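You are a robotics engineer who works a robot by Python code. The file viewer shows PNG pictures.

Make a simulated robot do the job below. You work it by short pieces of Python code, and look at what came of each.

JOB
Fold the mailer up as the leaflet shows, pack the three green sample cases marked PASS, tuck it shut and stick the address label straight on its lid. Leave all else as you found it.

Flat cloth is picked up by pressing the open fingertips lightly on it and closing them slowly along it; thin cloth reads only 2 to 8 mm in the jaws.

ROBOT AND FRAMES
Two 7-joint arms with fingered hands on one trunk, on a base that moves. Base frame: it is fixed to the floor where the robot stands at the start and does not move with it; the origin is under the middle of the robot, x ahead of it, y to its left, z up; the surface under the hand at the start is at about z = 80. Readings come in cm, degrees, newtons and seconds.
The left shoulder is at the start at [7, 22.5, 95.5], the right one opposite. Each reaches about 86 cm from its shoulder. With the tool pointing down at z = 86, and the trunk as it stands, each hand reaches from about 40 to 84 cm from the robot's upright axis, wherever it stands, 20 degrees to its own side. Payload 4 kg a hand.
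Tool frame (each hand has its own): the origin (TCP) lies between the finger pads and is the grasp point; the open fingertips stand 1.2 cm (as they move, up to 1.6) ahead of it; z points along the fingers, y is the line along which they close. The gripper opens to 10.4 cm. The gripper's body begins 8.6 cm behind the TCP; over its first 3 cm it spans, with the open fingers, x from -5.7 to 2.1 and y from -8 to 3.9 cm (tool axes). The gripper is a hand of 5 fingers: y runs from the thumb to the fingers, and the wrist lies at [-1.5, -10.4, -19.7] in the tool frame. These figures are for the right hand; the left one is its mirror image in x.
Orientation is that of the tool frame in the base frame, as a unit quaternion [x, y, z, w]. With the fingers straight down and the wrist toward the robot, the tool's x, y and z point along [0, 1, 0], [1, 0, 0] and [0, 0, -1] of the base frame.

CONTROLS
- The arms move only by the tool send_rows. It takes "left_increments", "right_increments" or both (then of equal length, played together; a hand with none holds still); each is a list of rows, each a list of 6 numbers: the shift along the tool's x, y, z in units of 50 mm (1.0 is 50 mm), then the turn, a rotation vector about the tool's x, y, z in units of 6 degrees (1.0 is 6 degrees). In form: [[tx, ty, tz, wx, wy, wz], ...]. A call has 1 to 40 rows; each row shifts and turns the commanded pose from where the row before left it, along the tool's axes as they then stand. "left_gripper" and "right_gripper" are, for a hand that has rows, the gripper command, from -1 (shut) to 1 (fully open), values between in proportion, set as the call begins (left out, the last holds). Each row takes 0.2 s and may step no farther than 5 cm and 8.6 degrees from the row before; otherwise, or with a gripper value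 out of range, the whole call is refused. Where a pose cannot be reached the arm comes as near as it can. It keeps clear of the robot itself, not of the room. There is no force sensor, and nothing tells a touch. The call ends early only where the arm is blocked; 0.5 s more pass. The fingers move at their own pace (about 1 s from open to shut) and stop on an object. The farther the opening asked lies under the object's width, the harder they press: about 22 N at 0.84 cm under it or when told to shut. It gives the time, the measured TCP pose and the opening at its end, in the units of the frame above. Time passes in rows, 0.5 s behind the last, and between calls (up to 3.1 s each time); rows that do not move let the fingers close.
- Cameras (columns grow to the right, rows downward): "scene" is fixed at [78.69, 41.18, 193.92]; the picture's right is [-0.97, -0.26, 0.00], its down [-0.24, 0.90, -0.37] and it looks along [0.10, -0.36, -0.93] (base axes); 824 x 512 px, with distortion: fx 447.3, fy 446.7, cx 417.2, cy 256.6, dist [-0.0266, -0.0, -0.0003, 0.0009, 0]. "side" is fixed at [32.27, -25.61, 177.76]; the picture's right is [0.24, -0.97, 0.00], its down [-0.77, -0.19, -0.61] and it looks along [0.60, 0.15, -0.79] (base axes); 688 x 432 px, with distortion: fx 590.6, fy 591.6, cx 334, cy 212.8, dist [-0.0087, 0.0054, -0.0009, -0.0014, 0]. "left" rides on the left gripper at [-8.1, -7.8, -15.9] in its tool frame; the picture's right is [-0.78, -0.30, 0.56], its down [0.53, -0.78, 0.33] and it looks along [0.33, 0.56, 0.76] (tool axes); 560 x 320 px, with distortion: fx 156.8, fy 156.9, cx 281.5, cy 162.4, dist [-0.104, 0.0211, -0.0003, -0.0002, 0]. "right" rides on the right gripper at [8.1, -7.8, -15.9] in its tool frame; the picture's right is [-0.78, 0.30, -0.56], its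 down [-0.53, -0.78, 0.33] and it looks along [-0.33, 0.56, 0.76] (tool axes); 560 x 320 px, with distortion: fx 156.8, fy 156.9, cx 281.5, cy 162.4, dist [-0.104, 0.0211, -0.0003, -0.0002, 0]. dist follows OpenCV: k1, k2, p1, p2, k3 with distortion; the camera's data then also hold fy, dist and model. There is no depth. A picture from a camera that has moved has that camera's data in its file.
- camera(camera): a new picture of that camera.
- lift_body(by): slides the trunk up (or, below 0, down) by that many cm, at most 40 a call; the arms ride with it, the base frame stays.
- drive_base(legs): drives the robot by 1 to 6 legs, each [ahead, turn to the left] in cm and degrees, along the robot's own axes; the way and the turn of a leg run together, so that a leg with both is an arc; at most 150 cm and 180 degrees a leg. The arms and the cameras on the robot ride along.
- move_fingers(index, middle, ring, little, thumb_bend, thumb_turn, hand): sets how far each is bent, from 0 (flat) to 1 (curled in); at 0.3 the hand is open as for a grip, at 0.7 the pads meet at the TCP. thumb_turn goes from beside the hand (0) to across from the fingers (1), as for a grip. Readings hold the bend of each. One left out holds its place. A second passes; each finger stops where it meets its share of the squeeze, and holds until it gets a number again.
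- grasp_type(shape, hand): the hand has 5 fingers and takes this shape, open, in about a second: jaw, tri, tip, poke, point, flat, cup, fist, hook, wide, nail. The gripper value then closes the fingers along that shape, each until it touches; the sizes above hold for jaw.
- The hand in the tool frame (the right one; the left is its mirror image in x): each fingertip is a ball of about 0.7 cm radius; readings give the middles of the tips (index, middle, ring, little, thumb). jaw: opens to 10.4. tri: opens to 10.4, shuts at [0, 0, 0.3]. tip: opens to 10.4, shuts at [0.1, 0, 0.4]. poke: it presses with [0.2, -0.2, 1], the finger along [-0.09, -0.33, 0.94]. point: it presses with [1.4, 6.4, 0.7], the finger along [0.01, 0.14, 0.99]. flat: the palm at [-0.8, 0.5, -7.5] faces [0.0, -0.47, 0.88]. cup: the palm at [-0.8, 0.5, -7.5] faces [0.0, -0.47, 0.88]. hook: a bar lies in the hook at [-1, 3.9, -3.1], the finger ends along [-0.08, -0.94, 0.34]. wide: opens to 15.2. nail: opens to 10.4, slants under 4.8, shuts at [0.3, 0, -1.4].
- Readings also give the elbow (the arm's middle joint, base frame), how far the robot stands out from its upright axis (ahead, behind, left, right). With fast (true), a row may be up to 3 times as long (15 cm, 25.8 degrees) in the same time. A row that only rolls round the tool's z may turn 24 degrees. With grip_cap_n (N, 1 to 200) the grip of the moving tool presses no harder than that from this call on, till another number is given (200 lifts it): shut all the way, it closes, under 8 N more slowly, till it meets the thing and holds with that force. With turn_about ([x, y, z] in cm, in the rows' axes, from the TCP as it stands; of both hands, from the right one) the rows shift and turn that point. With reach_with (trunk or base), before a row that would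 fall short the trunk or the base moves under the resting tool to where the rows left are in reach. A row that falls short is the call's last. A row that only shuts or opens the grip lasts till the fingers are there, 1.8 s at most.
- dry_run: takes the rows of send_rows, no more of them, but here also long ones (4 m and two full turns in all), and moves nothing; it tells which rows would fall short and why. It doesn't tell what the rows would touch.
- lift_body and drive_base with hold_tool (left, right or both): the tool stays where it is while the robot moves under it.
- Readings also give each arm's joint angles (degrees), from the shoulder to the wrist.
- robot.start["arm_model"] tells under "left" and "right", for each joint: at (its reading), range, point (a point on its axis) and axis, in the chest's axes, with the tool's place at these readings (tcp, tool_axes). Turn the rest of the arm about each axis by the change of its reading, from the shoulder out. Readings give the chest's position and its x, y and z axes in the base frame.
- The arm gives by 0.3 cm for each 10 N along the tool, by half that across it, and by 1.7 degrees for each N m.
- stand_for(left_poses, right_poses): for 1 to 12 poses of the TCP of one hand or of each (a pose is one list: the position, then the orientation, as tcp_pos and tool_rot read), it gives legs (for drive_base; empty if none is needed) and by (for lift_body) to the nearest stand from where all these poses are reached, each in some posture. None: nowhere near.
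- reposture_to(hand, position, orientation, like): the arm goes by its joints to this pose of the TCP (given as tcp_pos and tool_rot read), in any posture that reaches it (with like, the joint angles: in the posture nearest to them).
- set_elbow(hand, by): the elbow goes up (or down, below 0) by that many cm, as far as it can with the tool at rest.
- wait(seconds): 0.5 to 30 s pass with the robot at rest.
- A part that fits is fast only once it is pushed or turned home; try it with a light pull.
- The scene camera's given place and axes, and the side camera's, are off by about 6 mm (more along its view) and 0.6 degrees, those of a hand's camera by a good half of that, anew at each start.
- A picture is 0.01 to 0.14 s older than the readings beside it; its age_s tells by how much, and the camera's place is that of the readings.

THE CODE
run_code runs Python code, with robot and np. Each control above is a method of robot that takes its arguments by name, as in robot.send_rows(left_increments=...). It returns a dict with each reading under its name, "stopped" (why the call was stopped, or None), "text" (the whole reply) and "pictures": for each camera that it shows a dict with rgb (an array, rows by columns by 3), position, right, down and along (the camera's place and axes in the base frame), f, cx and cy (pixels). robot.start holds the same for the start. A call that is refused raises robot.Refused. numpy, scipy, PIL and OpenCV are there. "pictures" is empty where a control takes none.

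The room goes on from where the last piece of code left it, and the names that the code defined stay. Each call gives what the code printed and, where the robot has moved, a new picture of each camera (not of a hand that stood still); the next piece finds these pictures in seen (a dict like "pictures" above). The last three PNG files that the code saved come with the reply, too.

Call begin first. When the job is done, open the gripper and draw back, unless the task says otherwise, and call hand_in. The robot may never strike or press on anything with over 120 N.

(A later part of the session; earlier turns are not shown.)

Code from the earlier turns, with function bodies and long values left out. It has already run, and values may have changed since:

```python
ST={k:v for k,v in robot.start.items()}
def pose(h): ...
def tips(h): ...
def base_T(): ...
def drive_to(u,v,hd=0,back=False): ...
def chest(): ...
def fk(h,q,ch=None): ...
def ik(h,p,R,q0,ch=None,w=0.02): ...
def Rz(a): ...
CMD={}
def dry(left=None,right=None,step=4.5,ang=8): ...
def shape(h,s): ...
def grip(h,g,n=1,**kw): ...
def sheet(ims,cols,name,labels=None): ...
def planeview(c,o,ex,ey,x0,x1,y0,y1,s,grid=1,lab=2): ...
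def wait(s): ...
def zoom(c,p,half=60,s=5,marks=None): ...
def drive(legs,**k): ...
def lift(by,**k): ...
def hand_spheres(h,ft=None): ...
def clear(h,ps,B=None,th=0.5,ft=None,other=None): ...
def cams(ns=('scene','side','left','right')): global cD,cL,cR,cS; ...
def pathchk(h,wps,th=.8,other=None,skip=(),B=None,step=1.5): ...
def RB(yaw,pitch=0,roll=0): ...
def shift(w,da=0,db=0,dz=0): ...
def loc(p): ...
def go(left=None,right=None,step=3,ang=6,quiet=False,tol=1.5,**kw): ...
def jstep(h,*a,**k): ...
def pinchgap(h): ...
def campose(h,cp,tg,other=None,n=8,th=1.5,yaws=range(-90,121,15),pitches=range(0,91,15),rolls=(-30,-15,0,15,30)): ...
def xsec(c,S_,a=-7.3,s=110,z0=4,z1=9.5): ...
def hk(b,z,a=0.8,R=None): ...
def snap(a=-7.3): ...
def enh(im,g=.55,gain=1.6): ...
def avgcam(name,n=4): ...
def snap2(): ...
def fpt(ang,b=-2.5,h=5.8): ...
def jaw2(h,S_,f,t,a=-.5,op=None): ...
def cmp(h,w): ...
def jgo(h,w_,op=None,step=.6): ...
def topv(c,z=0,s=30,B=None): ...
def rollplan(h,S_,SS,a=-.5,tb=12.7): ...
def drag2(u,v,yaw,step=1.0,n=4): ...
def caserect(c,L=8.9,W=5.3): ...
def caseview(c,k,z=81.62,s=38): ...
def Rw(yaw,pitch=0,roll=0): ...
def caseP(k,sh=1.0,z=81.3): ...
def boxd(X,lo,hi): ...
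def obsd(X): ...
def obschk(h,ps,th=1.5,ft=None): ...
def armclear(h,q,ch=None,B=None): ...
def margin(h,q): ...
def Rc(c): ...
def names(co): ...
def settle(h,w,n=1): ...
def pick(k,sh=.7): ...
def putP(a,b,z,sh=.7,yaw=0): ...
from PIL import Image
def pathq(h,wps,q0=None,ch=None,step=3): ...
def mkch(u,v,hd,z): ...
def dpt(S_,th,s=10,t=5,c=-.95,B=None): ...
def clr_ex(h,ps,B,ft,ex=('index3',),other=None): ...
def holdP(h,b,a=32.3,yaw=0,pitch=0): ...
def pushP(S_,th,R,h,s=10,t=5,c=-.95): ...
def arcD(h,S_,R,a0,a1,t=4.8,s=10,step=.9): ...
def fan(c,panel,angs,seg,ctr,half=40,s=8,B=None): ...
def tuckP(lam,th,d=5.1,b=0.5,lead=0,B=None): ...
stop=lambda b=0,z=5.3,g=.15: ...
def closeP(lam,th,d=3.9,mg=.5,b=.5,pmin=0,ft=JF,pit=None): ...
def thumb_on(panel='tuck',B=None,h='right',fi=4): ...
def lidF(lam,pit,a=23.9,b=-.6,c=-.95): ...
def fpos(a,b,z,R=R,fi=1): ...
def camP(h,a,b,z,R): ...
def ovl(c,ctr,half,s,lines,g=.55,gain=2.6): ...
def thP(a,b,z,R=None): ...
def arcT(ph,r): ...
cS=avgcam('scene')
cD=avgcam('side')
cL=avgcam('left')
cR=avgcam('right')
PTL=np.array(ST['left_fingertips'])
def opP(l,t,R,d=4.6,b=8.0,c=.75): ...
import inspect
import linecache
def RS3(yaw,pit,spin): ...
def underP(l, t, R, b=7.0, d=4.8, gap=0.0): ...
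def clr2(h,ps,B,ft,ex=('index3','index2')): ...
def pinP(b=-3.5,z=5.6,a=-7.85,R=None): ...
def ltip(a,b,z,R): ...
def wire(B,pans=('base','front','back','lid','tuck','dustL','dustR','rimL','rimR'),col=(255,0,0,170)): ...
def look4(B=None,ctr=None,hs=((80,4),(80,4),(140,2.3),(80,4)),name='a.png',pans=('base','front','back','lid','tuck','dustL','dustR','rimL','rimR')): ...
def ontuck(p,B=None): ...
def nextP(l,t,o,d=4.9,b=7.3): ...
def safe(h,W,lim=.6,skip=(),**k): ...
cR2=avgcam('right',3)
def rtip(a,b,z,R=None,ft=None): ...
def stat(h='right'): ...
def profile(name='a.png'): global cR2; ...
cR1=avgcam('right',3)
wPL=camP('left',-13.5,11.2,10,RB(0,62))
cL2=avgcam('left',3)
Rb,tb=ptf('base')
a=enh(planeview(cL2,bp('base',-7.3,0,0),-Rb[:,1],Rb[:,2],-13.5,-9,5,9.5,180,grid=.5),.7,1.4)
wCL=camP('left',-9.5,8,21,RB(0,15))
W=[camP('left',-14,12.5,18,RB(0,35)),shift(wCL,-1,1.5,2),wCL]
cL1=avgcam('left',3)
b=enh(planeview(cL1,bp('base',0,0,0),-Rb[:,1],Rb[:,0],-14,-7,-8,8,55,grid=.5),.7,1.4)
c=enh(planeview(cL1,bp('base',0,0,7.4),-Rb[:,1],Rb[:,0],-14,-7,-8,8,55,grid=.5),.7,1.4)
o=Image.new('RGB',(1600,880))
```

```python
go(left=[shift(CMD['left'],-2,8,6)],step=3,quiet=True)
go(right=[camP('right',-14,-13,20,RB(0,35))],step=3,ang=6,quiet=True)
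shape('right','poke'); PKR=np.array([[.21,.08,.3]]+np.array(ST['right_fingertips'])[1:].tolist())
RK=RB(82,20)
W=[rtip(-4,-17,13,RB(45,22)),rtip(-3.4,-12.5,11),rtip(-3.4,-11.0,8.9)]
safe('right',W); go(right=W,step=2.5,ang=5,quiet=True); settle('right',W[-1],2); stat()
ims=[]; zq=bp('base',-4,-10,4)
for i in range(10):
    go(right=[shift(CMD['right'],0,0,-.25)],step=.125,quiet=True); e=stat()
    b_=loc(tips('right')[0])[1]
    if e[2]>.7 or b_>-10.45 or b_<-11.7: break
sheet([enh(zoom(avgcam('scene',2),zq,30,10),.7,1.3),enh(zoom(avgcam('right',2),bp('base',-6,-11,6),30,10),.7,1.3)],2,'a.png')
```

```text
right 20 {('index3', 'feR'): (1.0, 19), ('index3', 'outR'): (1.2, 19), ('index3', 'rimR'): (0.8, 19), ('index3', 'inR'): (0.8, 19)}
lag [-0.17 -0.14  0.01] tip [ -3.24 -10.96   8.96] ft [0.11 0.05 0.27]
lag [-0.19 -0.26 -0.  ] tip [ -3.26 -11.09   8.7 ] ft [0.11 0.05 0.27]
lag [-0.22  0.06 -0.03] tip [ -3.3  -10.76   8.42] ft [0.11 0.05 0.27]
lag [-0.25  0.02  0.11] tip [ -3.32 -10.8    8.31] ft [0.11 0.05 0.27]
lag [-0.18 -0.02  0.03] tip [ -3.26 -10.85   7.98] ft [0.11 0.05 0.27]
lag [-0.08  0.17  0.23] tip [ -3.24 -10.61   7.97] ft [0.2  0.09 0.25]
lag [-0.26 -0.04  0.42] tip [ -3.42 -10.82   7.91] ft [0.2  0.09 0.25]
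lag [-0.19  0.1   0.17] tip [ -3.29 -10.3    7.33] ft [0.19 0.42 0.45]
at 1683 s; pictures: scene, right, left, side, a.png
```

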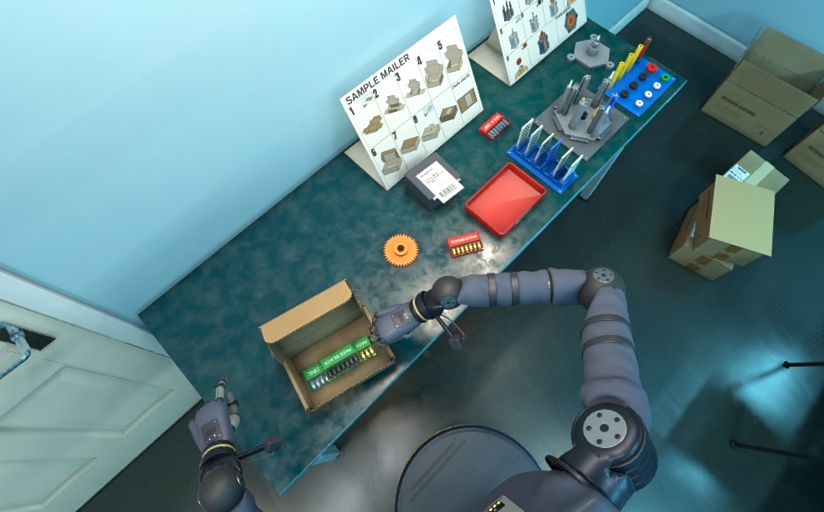

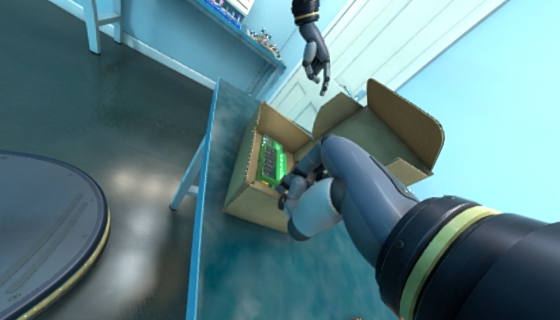

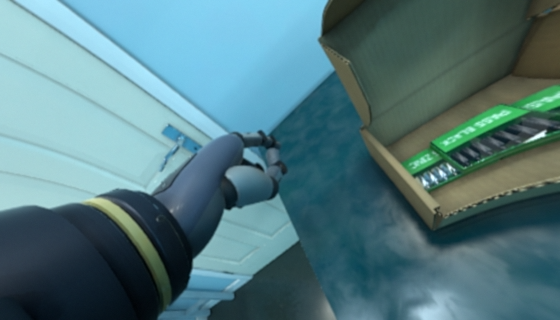

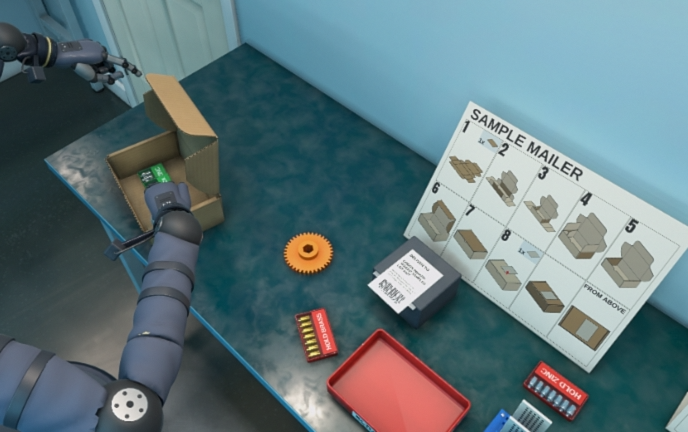

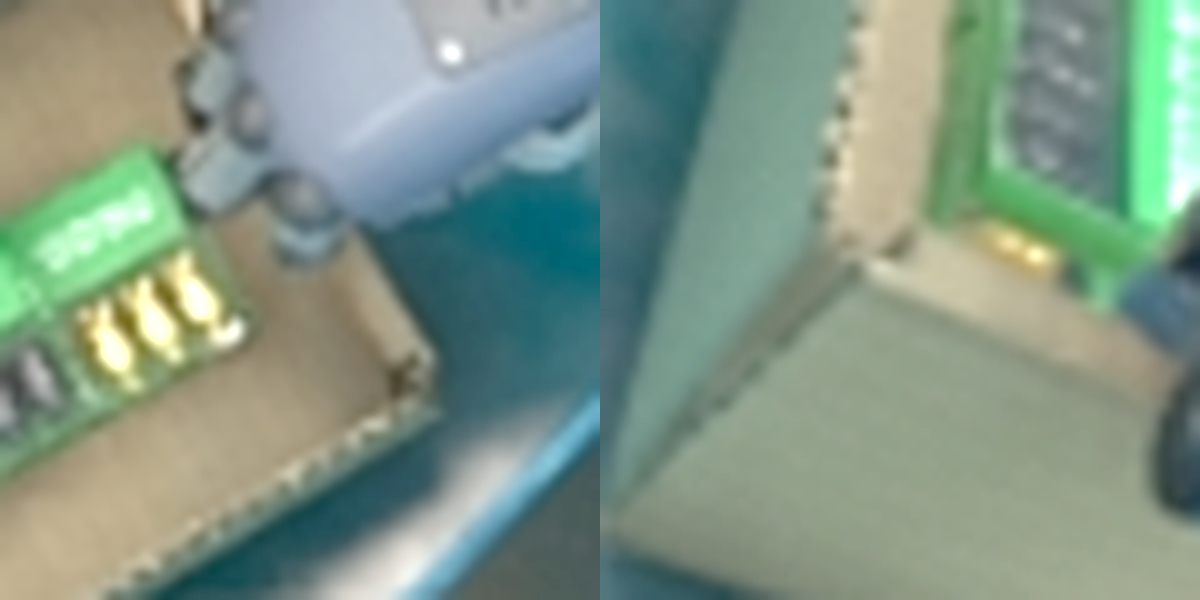

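```python
go(right=[shift(CMD['right'],0,0.15,.3),shift(CMD['right'],0,0.15,1.7)],step=.4,quiet=True); stat()
go(right=[shift(CMD['right'],0,-.55,0)],step=.3,quiet=True); stat()
for i in range(11):
    go(right=[shift(CMD['right'],0,0,-.22)],step=.11,quiet=True); e=stat()
    b_=loc(tips('right')[0])[1]
    if e[2]>.72 or b_>-10.6 or b_<-11.8: break
sheet([enh(zoom(avgcam('scene',2),zq,30,10),.7,1.3),enh(zoom(avgcam('right',2),bp('base',-6,-11,6),30,10),.7,1.3)],2,'a.png')
```

```text
lag [-0.27 -0.18 -0.08] tip [ -3.51 -10.84   8.7 ] ft [0.27 0.   0.38]
lag [-0.29 -0.07 -0.12] tip [ -3.52 -11.29   8.66] ft [0.27 0.   0.38]
lag [-0.26 -0.1  -0.08] tip [ -3.5  -11.32   8.48] ft [0.27 0.   0.38]
lag [-0.08 -0.13 -0.  ] tip [ -3.31 -11.35   8.34] ft [0.27 0.   0.38]
lag [-0.18  0.04 -0.01] tip [ -3.41 -11.17   8.11] ft [0.27 0.   0.38]
lag [-0.23 -0.07  0.03] tip [ -3.47 -11.29   7.93] ft [0.27 0.   0.38]
lag [-0.3  -0.07  0.15] tip [ -3.47 -11.37   7.88] ft [ 0.2  -0.06  0.31]
lag [-0.3  -0.09  0.32] tip [ -3.42 -11.23   7.9 ] ft [0.17 0.12 0.3 ]
lag [-0.09 -0.1   0.42] tip [ -3.21 -11.24   7.78] ft [0.17 0.12 0.3 ]
lag [-0.06 -0.08  0.62] tip [ -3.19 -11.22   7.76] ft [0.17 0.12 0.3 ]
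lag [-0.15 -0.03  0.82] tip [ -3.28 -11.16   7.74] ft [0.17 0.12 0.3 ]
at 1691 s; pictures: scene, right, side, a.png
```

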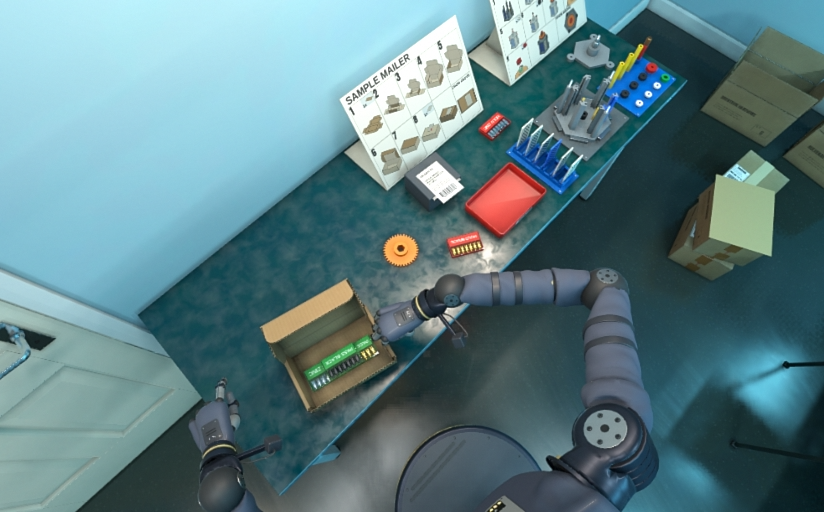

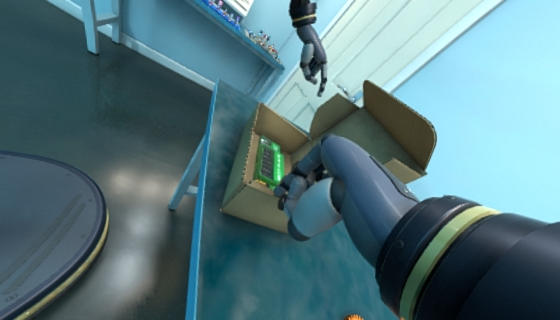

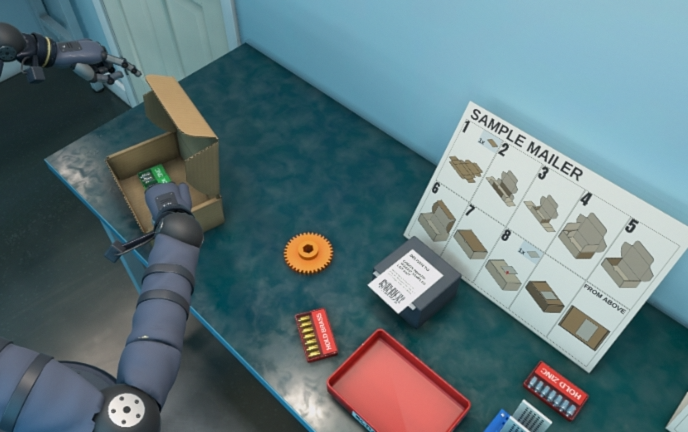

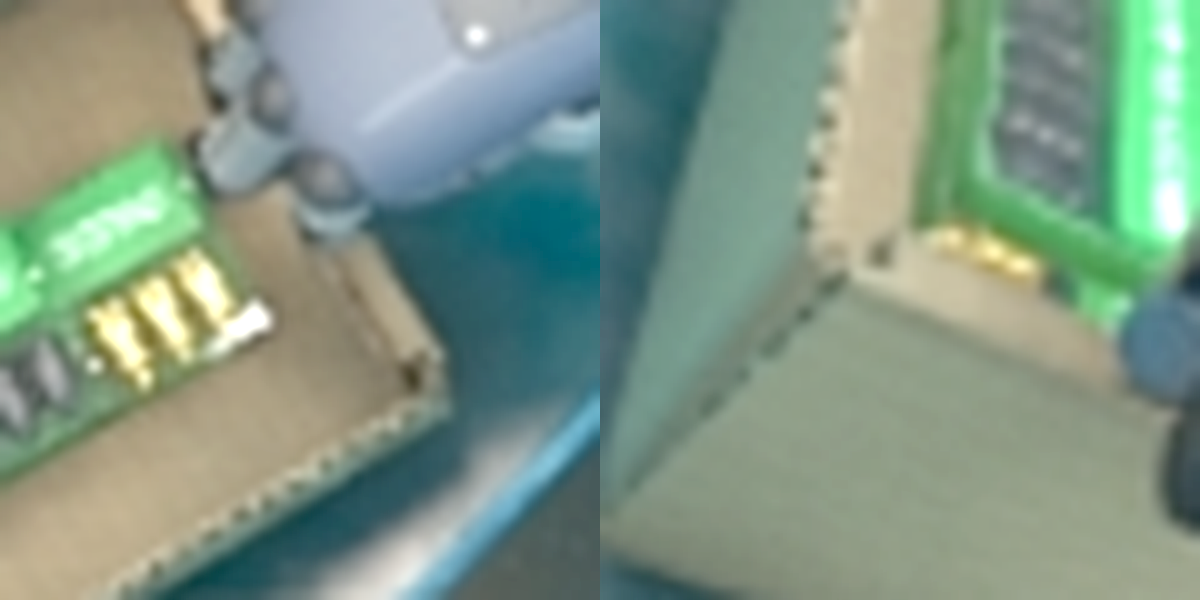

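```python
for T_ in (3,7,30,30):
    wait(T_); e=stat()
    if e[2]<.4: break
go(right=[shift(CMD['right'],0,0.05,1.2),shift(CMD['right'],0,0.05,3.5)],step=.4,quiet=True)
W=[rtip(-4,-18,13,RB(45,22))]; safe('right',W); go(right=W,step=3,quiet=True)
CS=cams(); BX.update(rimR=86,inR=94); edgefit([cS,cD],['u','v','yaw'],['outL','outR','rimL','rimR','front','back'])
wC=camP('right',-9.5,-6,21,RB(0,15))
W=[shift(wC,-1,-4,3),wC]
safe('right',W); go(right=W,step=3,quiet=True)
cR1=avgcam('right',3)
b=ovl(cR1,bp('base',-1,-9,3),(80,80),5,[],.7,1.4)
go(right=[shift(CMD['right'],0,-3,1)],quiet=True)
a=profile(); sheet([a,b],2,'a.png')
```

```text
lag [-0.15 -0.02  0.82] tip [ -3.27 -11.16   7.74] ft [0.17 0.12 0.3 ]
lag [-0.27  0.1   0.85] tip [ -3.62 -11.66   7.79] ft [ 0.31 -0.47  0.05]
lag [-0.26  0.04  0.94] tip [ -3.6  -11.54   7.8 ] ft [ 0.33 -0.34  0.19]
lag [-0.22  0.04  0.92] tip [ -3.56 -11.41   7.82] ft [ 0.35 -0.2   0.2 ]
right 8 {}
{'u': 73.24, 'v': 75.89, 'yaw': -13.34} n [201, 194] med 0.63
right 14 {}
right 10 {}
at 1771 s; pictures: scene, right, side, a.png
```

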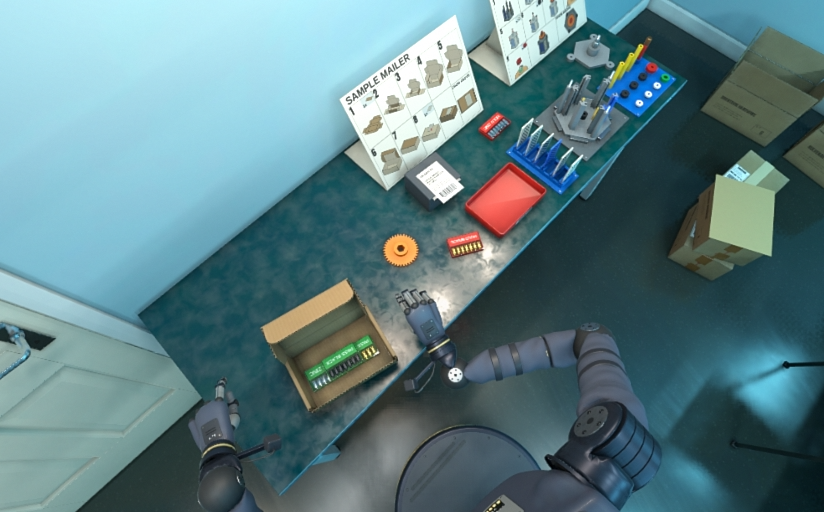

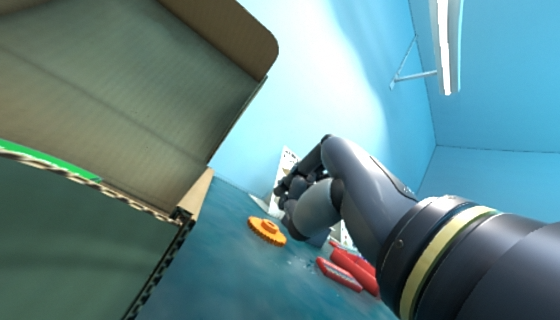

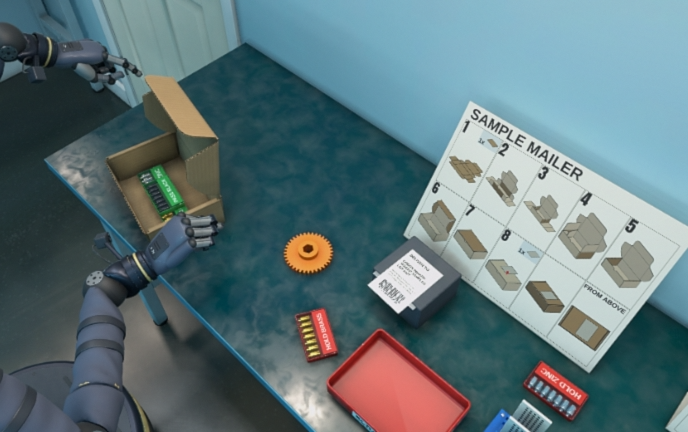

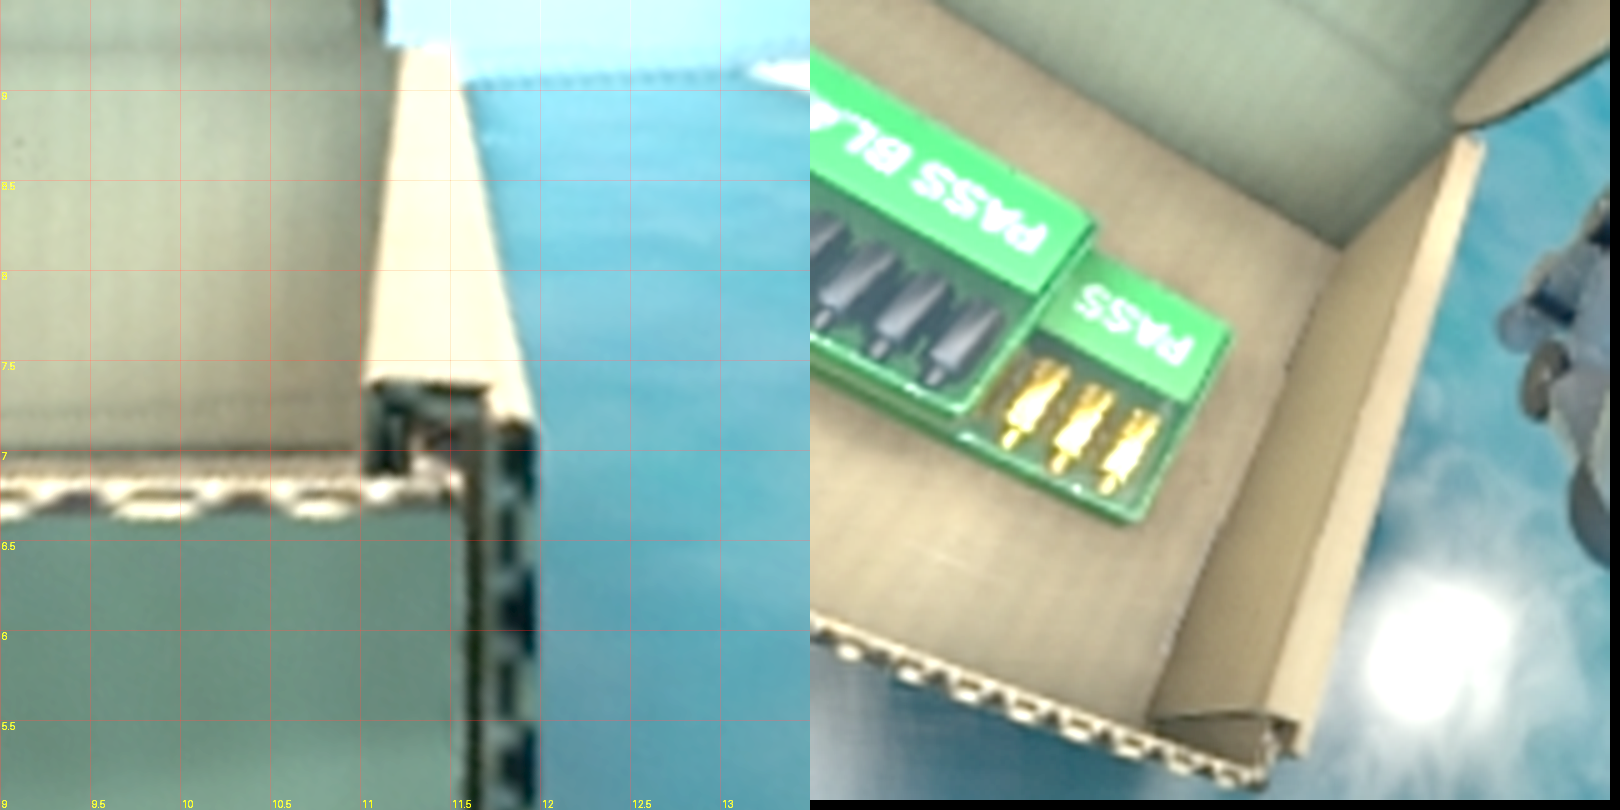

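```python
BX.update(rimR=88,inR=92)
W=[camP('right',-14,-12.5,18,RB(0,35)),camP('right',-12,-10,21,RB(0,22))]
safe('right',W); go(right=W,step=3,quiet=True)
W=[camP('left',-12,10,21,RB(0,22))]
safe('left',W); go(left=W,step=3,quiet=True)
CS=cams()
edgefit(CS,['u','v','yaw'],['outL','outR','rimL','rimR','front','back'],rng=(3,2,2,2,1.5,1.5))
edgefit(CS,['lid','tuck'],['lid','tuck'],rng=(3,2,2,2,1.5,1.5))
edgefit([cS,cL,cR],['dustL','dustR'],['dustL','dustR'],rng=(3,2,2,2,1.5,1.5))
look4(ctr=bp('base',3,0,10),hs=((80,4),(80,4),(160,2),(160,2)))
Rb,tb=ptf('base')
sheet([enh(planeview(c,bp('base',0,0,1.5),-Rb[:,1],Rb[:,0],-13,13,-8,8,36),.7,1.4) for c in (cL,cR,cS)],2,'b.png')
```

```text
right 9 {}
left 6 {}
{'u': 73.12, 'v': 75.81, 'yaw': -13.52} n [185, 137, 120, 110] med 0.56
{'lid': -9.77, 'tuck': 70.16} n [107, 98, 0, 8] med 0.25
{'dustL': 89.07, 'dustR': 89.49} n [47, 2, 12] med 0.5
at 1774 s; pictures: scene, right, left, side, a.png, b.png
```

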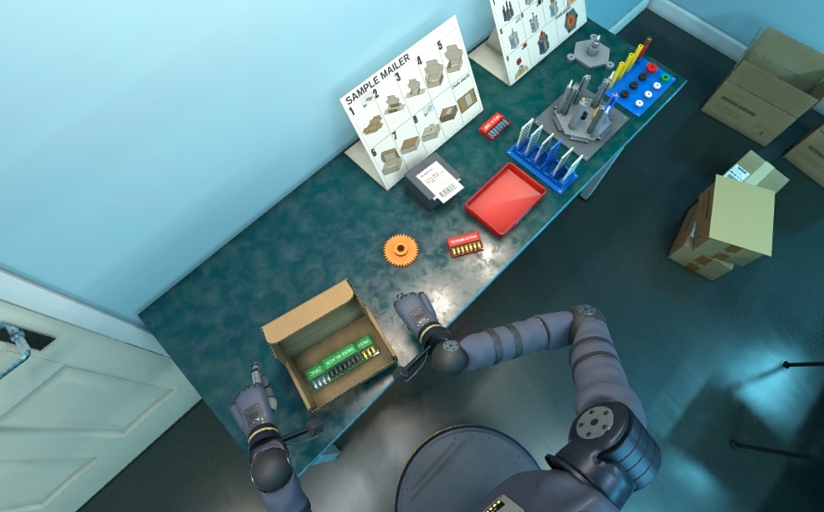

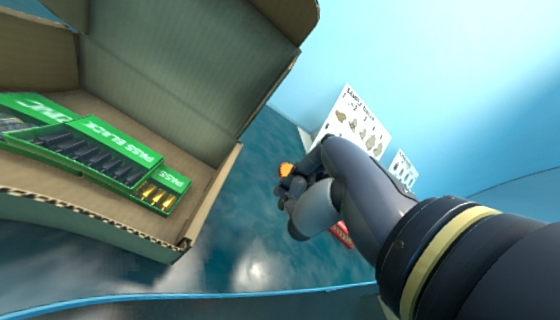

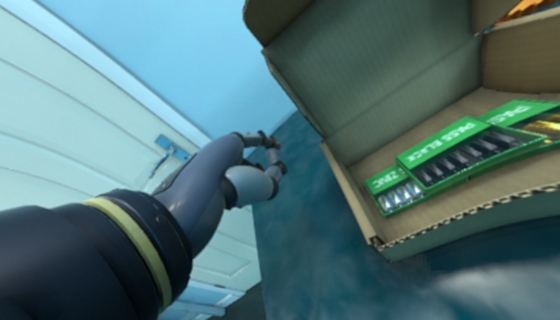

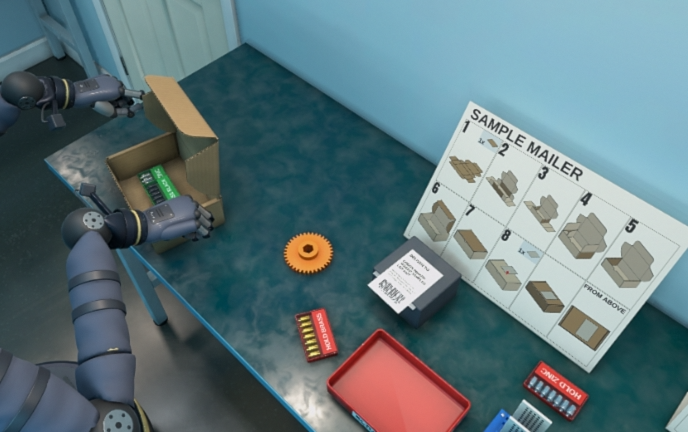

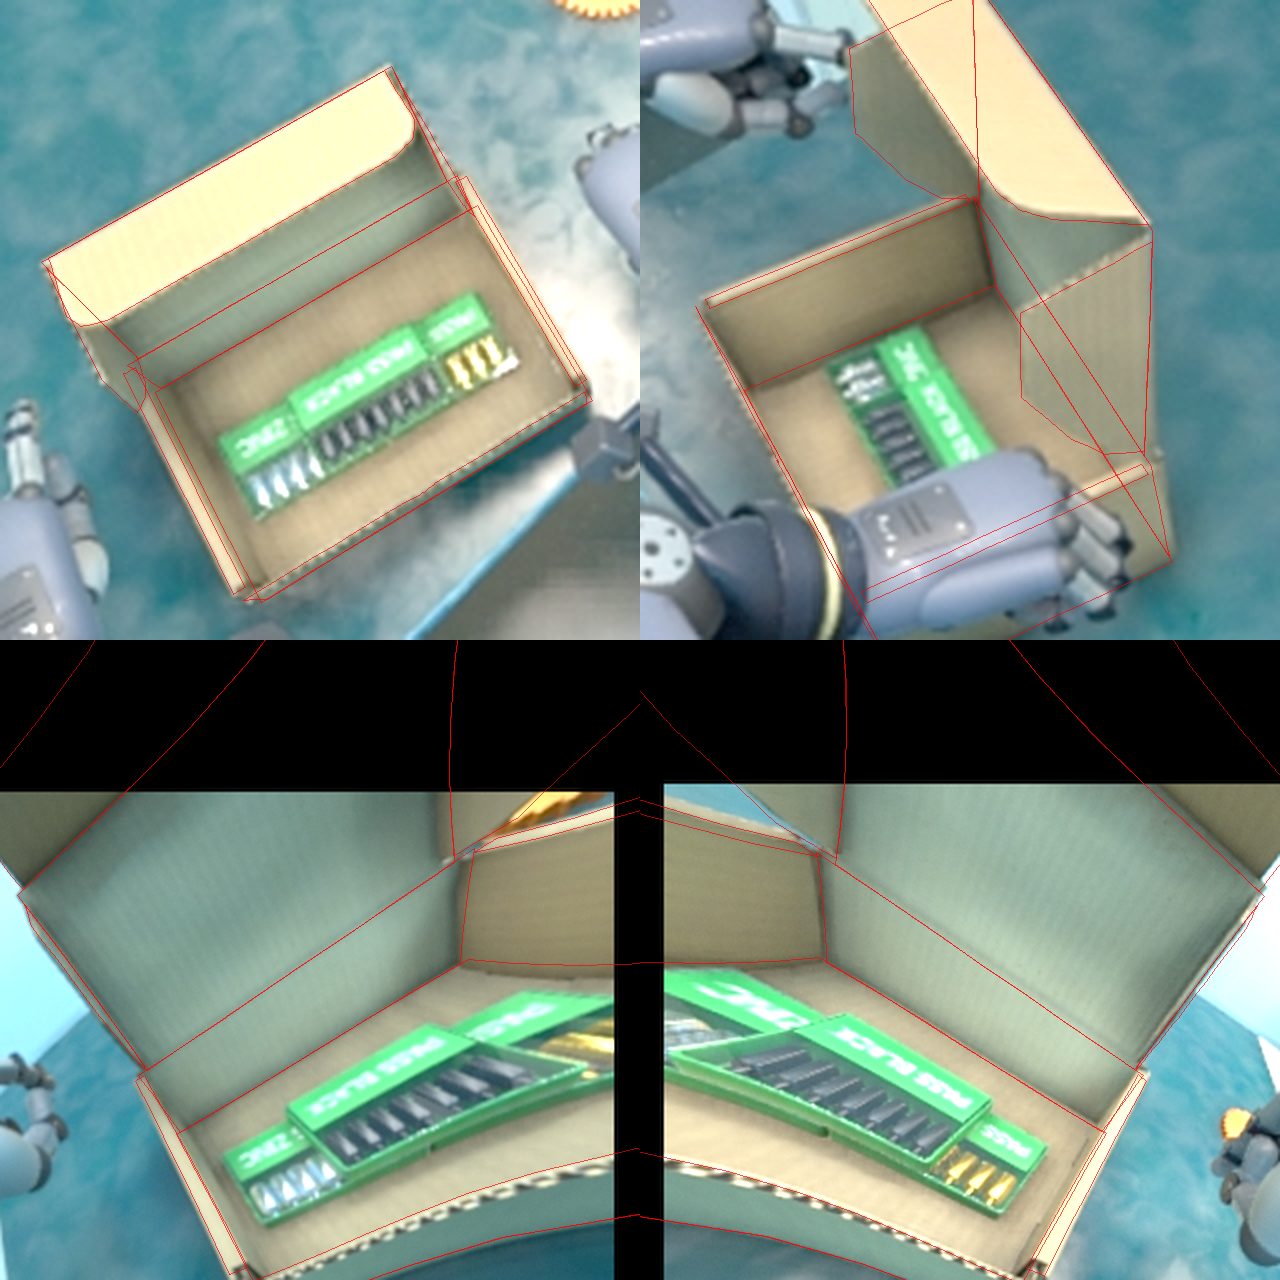

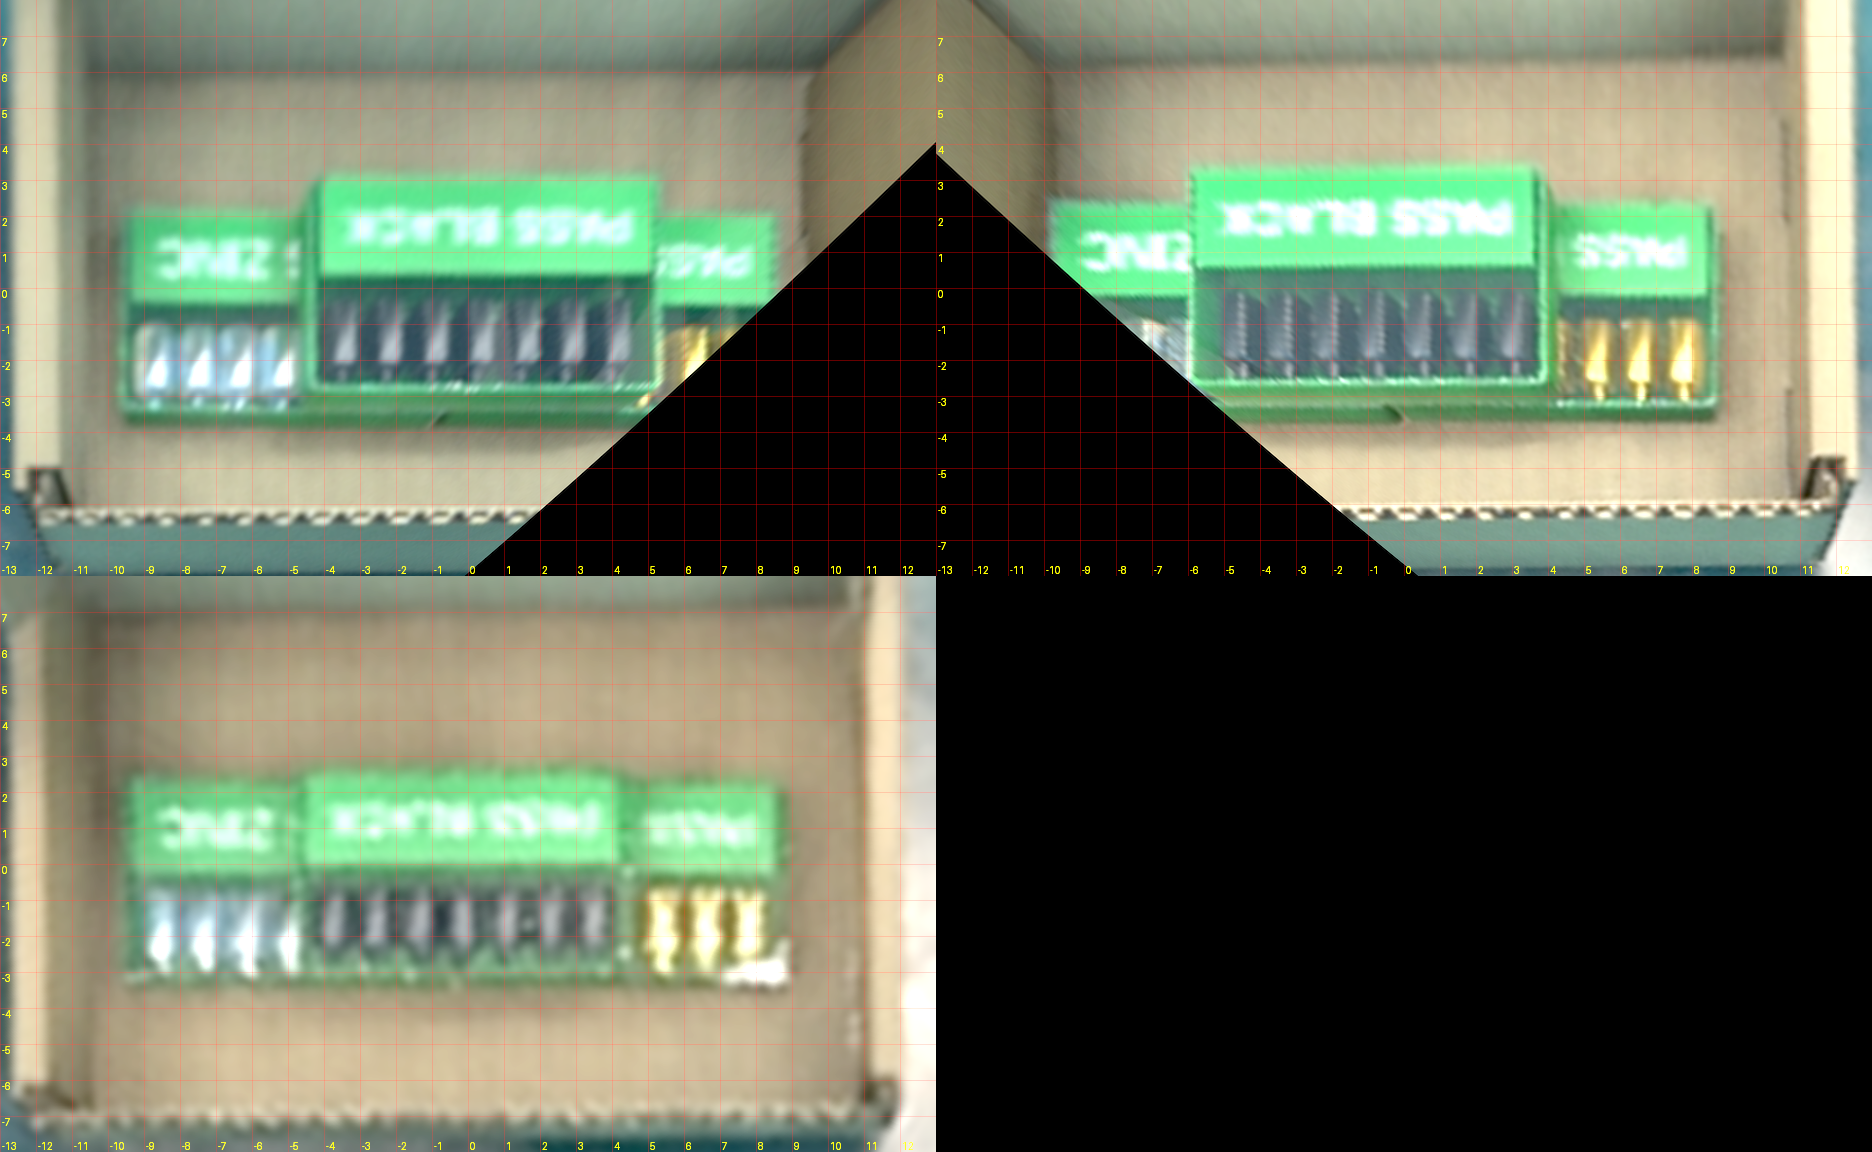

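```python
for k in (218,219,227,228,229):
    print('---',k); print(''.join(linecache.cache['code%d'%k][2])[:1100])
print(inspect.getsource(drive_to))
print(base_T(),chest()[0])
```

```text
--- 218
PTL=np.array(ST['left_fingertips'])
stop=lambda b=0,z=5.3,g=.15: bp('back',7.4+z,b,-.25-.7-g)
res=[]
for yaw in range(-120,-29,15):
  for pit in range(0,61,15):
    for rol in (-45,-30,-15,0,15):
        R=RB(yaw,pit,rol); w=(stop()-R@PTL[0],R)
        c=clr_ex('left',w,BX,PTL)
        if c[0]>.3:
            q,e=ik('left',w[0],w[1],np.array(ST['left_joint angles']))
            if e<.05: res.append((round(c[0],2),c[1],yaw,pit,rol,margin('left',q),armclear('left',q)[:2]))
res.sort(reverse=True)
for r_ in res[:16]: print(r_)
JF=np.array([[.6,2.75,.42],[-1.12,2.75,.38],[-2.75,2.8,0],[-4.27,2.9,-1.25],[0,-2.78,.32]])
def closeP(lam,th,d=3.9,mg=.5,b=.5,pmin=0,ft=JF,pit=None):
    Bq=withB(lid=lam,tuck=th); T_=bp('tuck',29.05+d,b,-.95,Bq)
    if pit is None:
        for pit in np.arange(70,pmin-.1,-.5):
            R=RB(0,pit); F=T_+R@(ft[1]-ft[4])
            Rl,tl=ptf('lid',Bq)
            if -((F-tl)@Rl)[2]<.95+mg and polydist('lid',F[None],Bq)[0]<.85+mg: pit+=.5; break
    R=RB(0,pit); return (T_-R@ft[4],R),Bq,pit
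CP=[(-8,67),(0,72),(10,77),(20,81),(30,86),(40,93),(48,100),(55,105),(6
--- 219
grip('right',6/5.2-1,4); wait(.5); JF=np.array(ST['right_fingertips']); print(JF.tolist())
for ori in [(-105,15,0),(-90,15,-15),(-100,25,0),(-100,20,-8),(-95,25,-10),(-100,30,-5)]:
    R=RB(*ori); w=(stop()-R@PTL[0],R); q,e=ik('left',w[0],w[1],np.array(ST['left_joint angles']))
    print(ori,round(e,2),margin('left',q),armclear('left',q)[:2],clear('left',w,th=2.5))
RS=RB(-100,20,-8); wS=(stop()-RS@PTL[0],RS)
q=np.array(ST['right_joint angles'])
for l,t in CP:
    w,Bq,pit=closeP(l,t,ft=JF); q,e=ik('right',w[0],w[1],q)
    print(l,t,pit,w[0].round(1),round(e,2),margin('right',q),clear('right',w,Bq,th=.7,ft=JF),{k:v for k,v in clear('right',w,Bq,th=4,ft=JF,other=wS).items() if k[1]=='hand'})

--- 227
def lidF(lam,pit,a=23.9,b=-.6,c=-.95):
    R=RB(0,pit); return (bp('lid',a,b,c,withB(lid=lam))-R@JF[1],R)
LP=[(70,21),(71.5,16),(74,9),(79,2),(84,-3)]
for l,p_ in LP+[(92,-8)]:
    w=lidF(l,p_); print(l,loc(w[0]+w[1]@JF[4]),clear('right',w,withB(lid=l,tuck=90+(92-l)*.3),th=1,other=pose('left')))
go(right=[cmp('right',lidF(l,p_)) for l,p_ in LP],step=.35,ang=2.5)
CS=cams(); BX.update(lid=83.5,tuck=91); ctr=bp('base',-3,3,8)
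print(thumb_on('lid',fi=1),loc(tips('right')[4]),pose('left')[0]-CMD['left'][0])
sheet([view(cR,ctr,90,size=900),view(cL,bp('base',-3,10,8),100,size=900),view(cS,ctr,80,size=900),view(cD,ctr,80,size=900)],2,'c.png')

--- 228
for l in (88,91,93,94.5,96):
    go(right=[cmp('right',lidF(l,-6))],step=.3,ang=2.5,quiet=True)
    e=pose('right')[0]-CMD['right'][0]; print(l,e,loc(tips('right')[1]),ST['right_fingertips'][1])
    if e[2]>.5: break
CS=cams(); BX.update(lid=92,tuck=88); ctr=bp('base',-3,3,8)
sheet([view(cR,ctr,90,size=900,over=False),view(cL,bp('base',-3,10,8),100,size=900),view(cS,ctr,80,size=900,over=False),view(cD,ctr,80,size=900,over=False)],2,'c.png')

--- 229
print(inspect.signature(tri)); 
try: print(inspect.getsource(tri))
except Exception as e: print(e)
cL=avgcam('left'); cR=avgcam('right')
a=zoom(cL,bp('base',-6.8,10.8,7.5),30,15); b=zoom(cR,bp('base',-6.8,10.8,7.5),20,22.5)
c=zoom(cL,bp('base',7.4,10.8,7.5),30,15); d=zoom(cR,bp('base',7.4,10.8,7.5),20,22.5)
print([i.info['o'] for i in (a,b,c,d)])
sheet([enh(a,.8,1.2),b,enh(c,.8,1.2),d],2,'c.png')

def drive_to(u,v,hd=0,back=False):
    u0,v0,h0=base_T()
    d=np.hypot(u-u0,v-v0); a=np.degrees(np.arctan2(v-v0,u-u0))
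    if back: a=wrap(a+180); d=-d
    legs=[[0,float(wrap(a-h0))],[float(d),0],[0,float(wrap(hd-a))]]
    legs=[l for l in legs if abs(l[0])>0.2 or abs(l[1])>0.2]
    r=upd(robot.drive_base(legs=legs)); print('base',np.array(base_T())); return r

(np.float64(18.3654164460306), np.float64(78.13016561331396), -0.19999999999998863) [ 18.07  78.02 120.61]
at 1774 s; pictures: none, as the robot has not moved
```

```python
JF=np.array([[0.74,3.64,0.54],[-1.15,3.71,0.44],[-2.81,3.66,0.02],[-4.27,3.97,-1.24],[-0.01,-3.82,0.3]])
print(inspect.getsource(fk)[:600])
c0,Rc0=chest()
for nm,ch in [('here',None),('moved',(np.array([23.5,77.2,121.]),Rz(-10)@Rc0))]:
    RS=RB(-90,15,-15); wS=(stop()-RS@PTL[0],RS)
    q,e=ik('left',wS[0],wS[1],np.array([62.4,47.2,-58.4,61.5,122.7,-97.5,-77.4]),ch); print(nm,'stop',q.round(),round(e,2),margin('left',q))
    q=np.array(ST['right_joint angles'])
    for l,t in [(-10,70),(10,77),(36,89),(56,111),(70,107)]:
        w,Bq,pit=closeP(l,t,ft=JF); q,e=ik('right',w[0],w[1],q,ch); print('  ',l,pit,q.round(),round(e,2),margin('right',q))
    w=lidF(92,-6); q,e=ik('right',w[0],w[1],q,ch); print('  ',q.round(),round(e,2),margin('right',q))
```

```text
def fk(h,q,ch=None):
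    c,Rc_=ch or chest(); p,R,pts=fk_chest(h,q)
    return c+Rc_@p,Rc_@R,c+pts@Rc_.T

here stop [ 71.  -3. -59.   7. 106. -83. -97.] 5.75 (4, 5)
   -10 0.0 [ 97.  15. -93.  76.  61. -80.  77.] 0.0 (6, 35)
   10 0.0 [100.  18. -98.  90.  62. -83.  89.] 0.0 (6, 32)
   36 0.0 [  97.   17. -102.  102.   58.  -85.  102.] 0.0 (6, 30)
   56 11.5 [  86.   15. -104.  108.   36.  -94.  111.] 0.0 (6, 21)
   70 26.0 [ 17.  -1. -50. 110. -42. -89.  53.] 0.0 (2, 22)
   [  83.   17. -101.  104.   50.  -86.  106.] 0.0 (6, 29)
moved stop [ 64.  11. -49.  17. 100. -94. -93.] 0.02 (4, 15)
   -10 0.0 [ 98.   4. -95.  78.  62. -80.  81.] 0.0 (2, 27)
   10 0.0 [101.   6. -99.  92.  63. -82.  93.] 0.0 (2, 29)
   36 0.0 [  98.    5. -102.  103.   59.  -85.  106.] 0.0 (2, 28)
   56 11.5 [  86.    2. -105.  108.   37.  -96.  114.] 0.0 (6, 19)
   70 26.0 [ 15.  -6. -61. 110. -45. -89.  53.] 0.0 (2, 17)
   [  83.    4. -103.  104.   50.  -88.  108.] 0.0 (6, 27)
at 1774 s; pictures: none, as the robot has not moved
```

```python
lift(24)
for h in ('left','right'):
    C,r,N=hand_spheres(h); p,R=pose(h); print(h,((p+C@R.T)[:,2]-r).min().round(1),ST[h+'_elbow'] if h+'_elbow' in ST else '')
drive([[-20,0],[14.5,26],[13.5,-36]])
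print(base_T(),chest()[0]); print([loc(pose(h)[0]).round(1) for h in ('left','right')])
```

```text
chest [ 18.07  78.08 144.4 ] ['right hand out of reach, approached as far as the arm can: row 1']
left 114.8 [85.68, 76.15, 114.2]
right 112.3 [49.42, 11.3, 121.88]
base [ 25.15  83.13 -10.1 ] []
(np.float64(25.152709329744194), np.float64(83.13422949287134), -10.099999999999994) [ 25.    83.12 144.39]
[array([10.7, 14.7, 32.9]), array([  4.6, -20.9,  32.9])]
at 1782 s; pictures: scene, right, left, side
```

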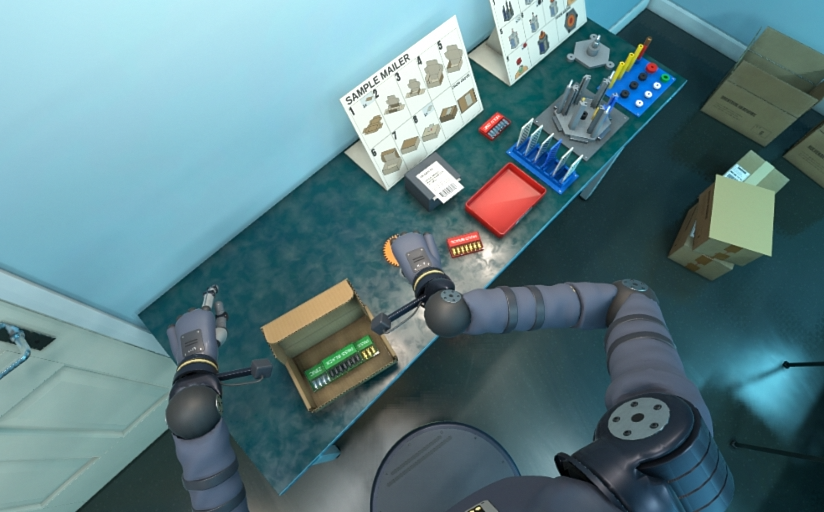

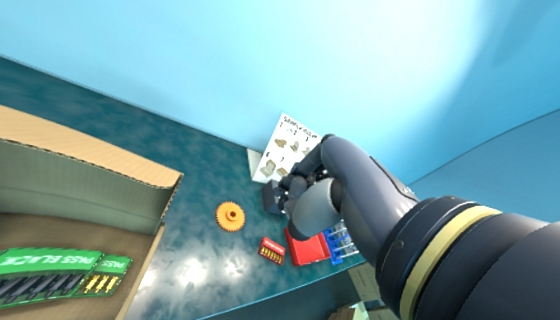

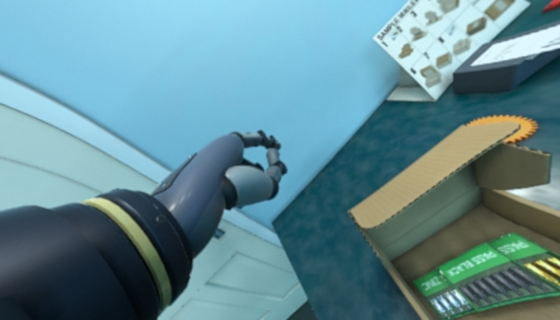

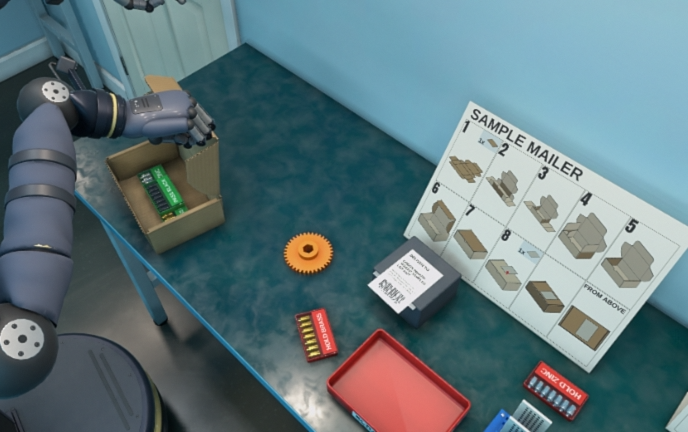

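```python
shape('right','jaw'); grip('right',6/5.2-1,4); wait(.5); JF=np.array(ST['right_fingertips']); print(JF.tolist())
W=[(bp('base',8,24,37),RB(-40,20,-5)),(bp('base',8,27,39),RB(-85,15,-15))]
go(left=W,right=[shift(CMD['right'],2,-2,8)],step=3,ang=7)
for h in ('left','right'):
    p,R=pose(h); print(h,clear(h,(p-[0,0,23],R),th=4),obschk(h,(p-[0,0,23],R),th=5))
lift(-23)
print(ST['left_joint angles'],ST['right_joint angles'])
CS=cams(); edgefit([cS,cD,cL],['u','v','yaw'],['outL','outR','rimL','rimR','front','back'],rng=(3,2,2,2,1.5,1.5))
edgefit([cS,cD,cL],['lid','tuck'],['lid','tuck'],rng=(3,2,2,2,1.5,1.5))
look4(ctr=bp('base',3,0,10),hs=((80,4),(80,4),(106,3),(106,3)))
```

```text
[[0.68, 3.76, 0.41], [-1.07, 3.71, 0.43], [-2.67, 3.88, 0.0], [-4.24, 3.99, -1.19], [-0.05, -3.83, 0.3]]
left at [ 87.24 100.22 119.51] err [0.03 0.03 0.21] rot [-0.13  0.09 -0.33] open 9.63
right at [ 74.1   52.18 121.36] err [-0.08  0.18  0.2 ] rot [-0.18 -0.17  0.13] open 6.0
left {} {}
right {} {}
chest [ 24.93  83.18 121.63] []
[63.0, 28.8, -27.2, 38.2, 91.1, -110.8, -79.1] [34.8, 44.9, -44.9, 129.0, 4.2, -89.6, 64.9]
{'u': 73.27, 'v': 75.83, 'yaw': -13.45} n [190, 149, 0] med 0.49
{'lid': -9.2, 'tuck': 69.64} n [107, 94, 0] med 0.26
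at 1792 s; pictures: scene, right, left, side, a.png
```

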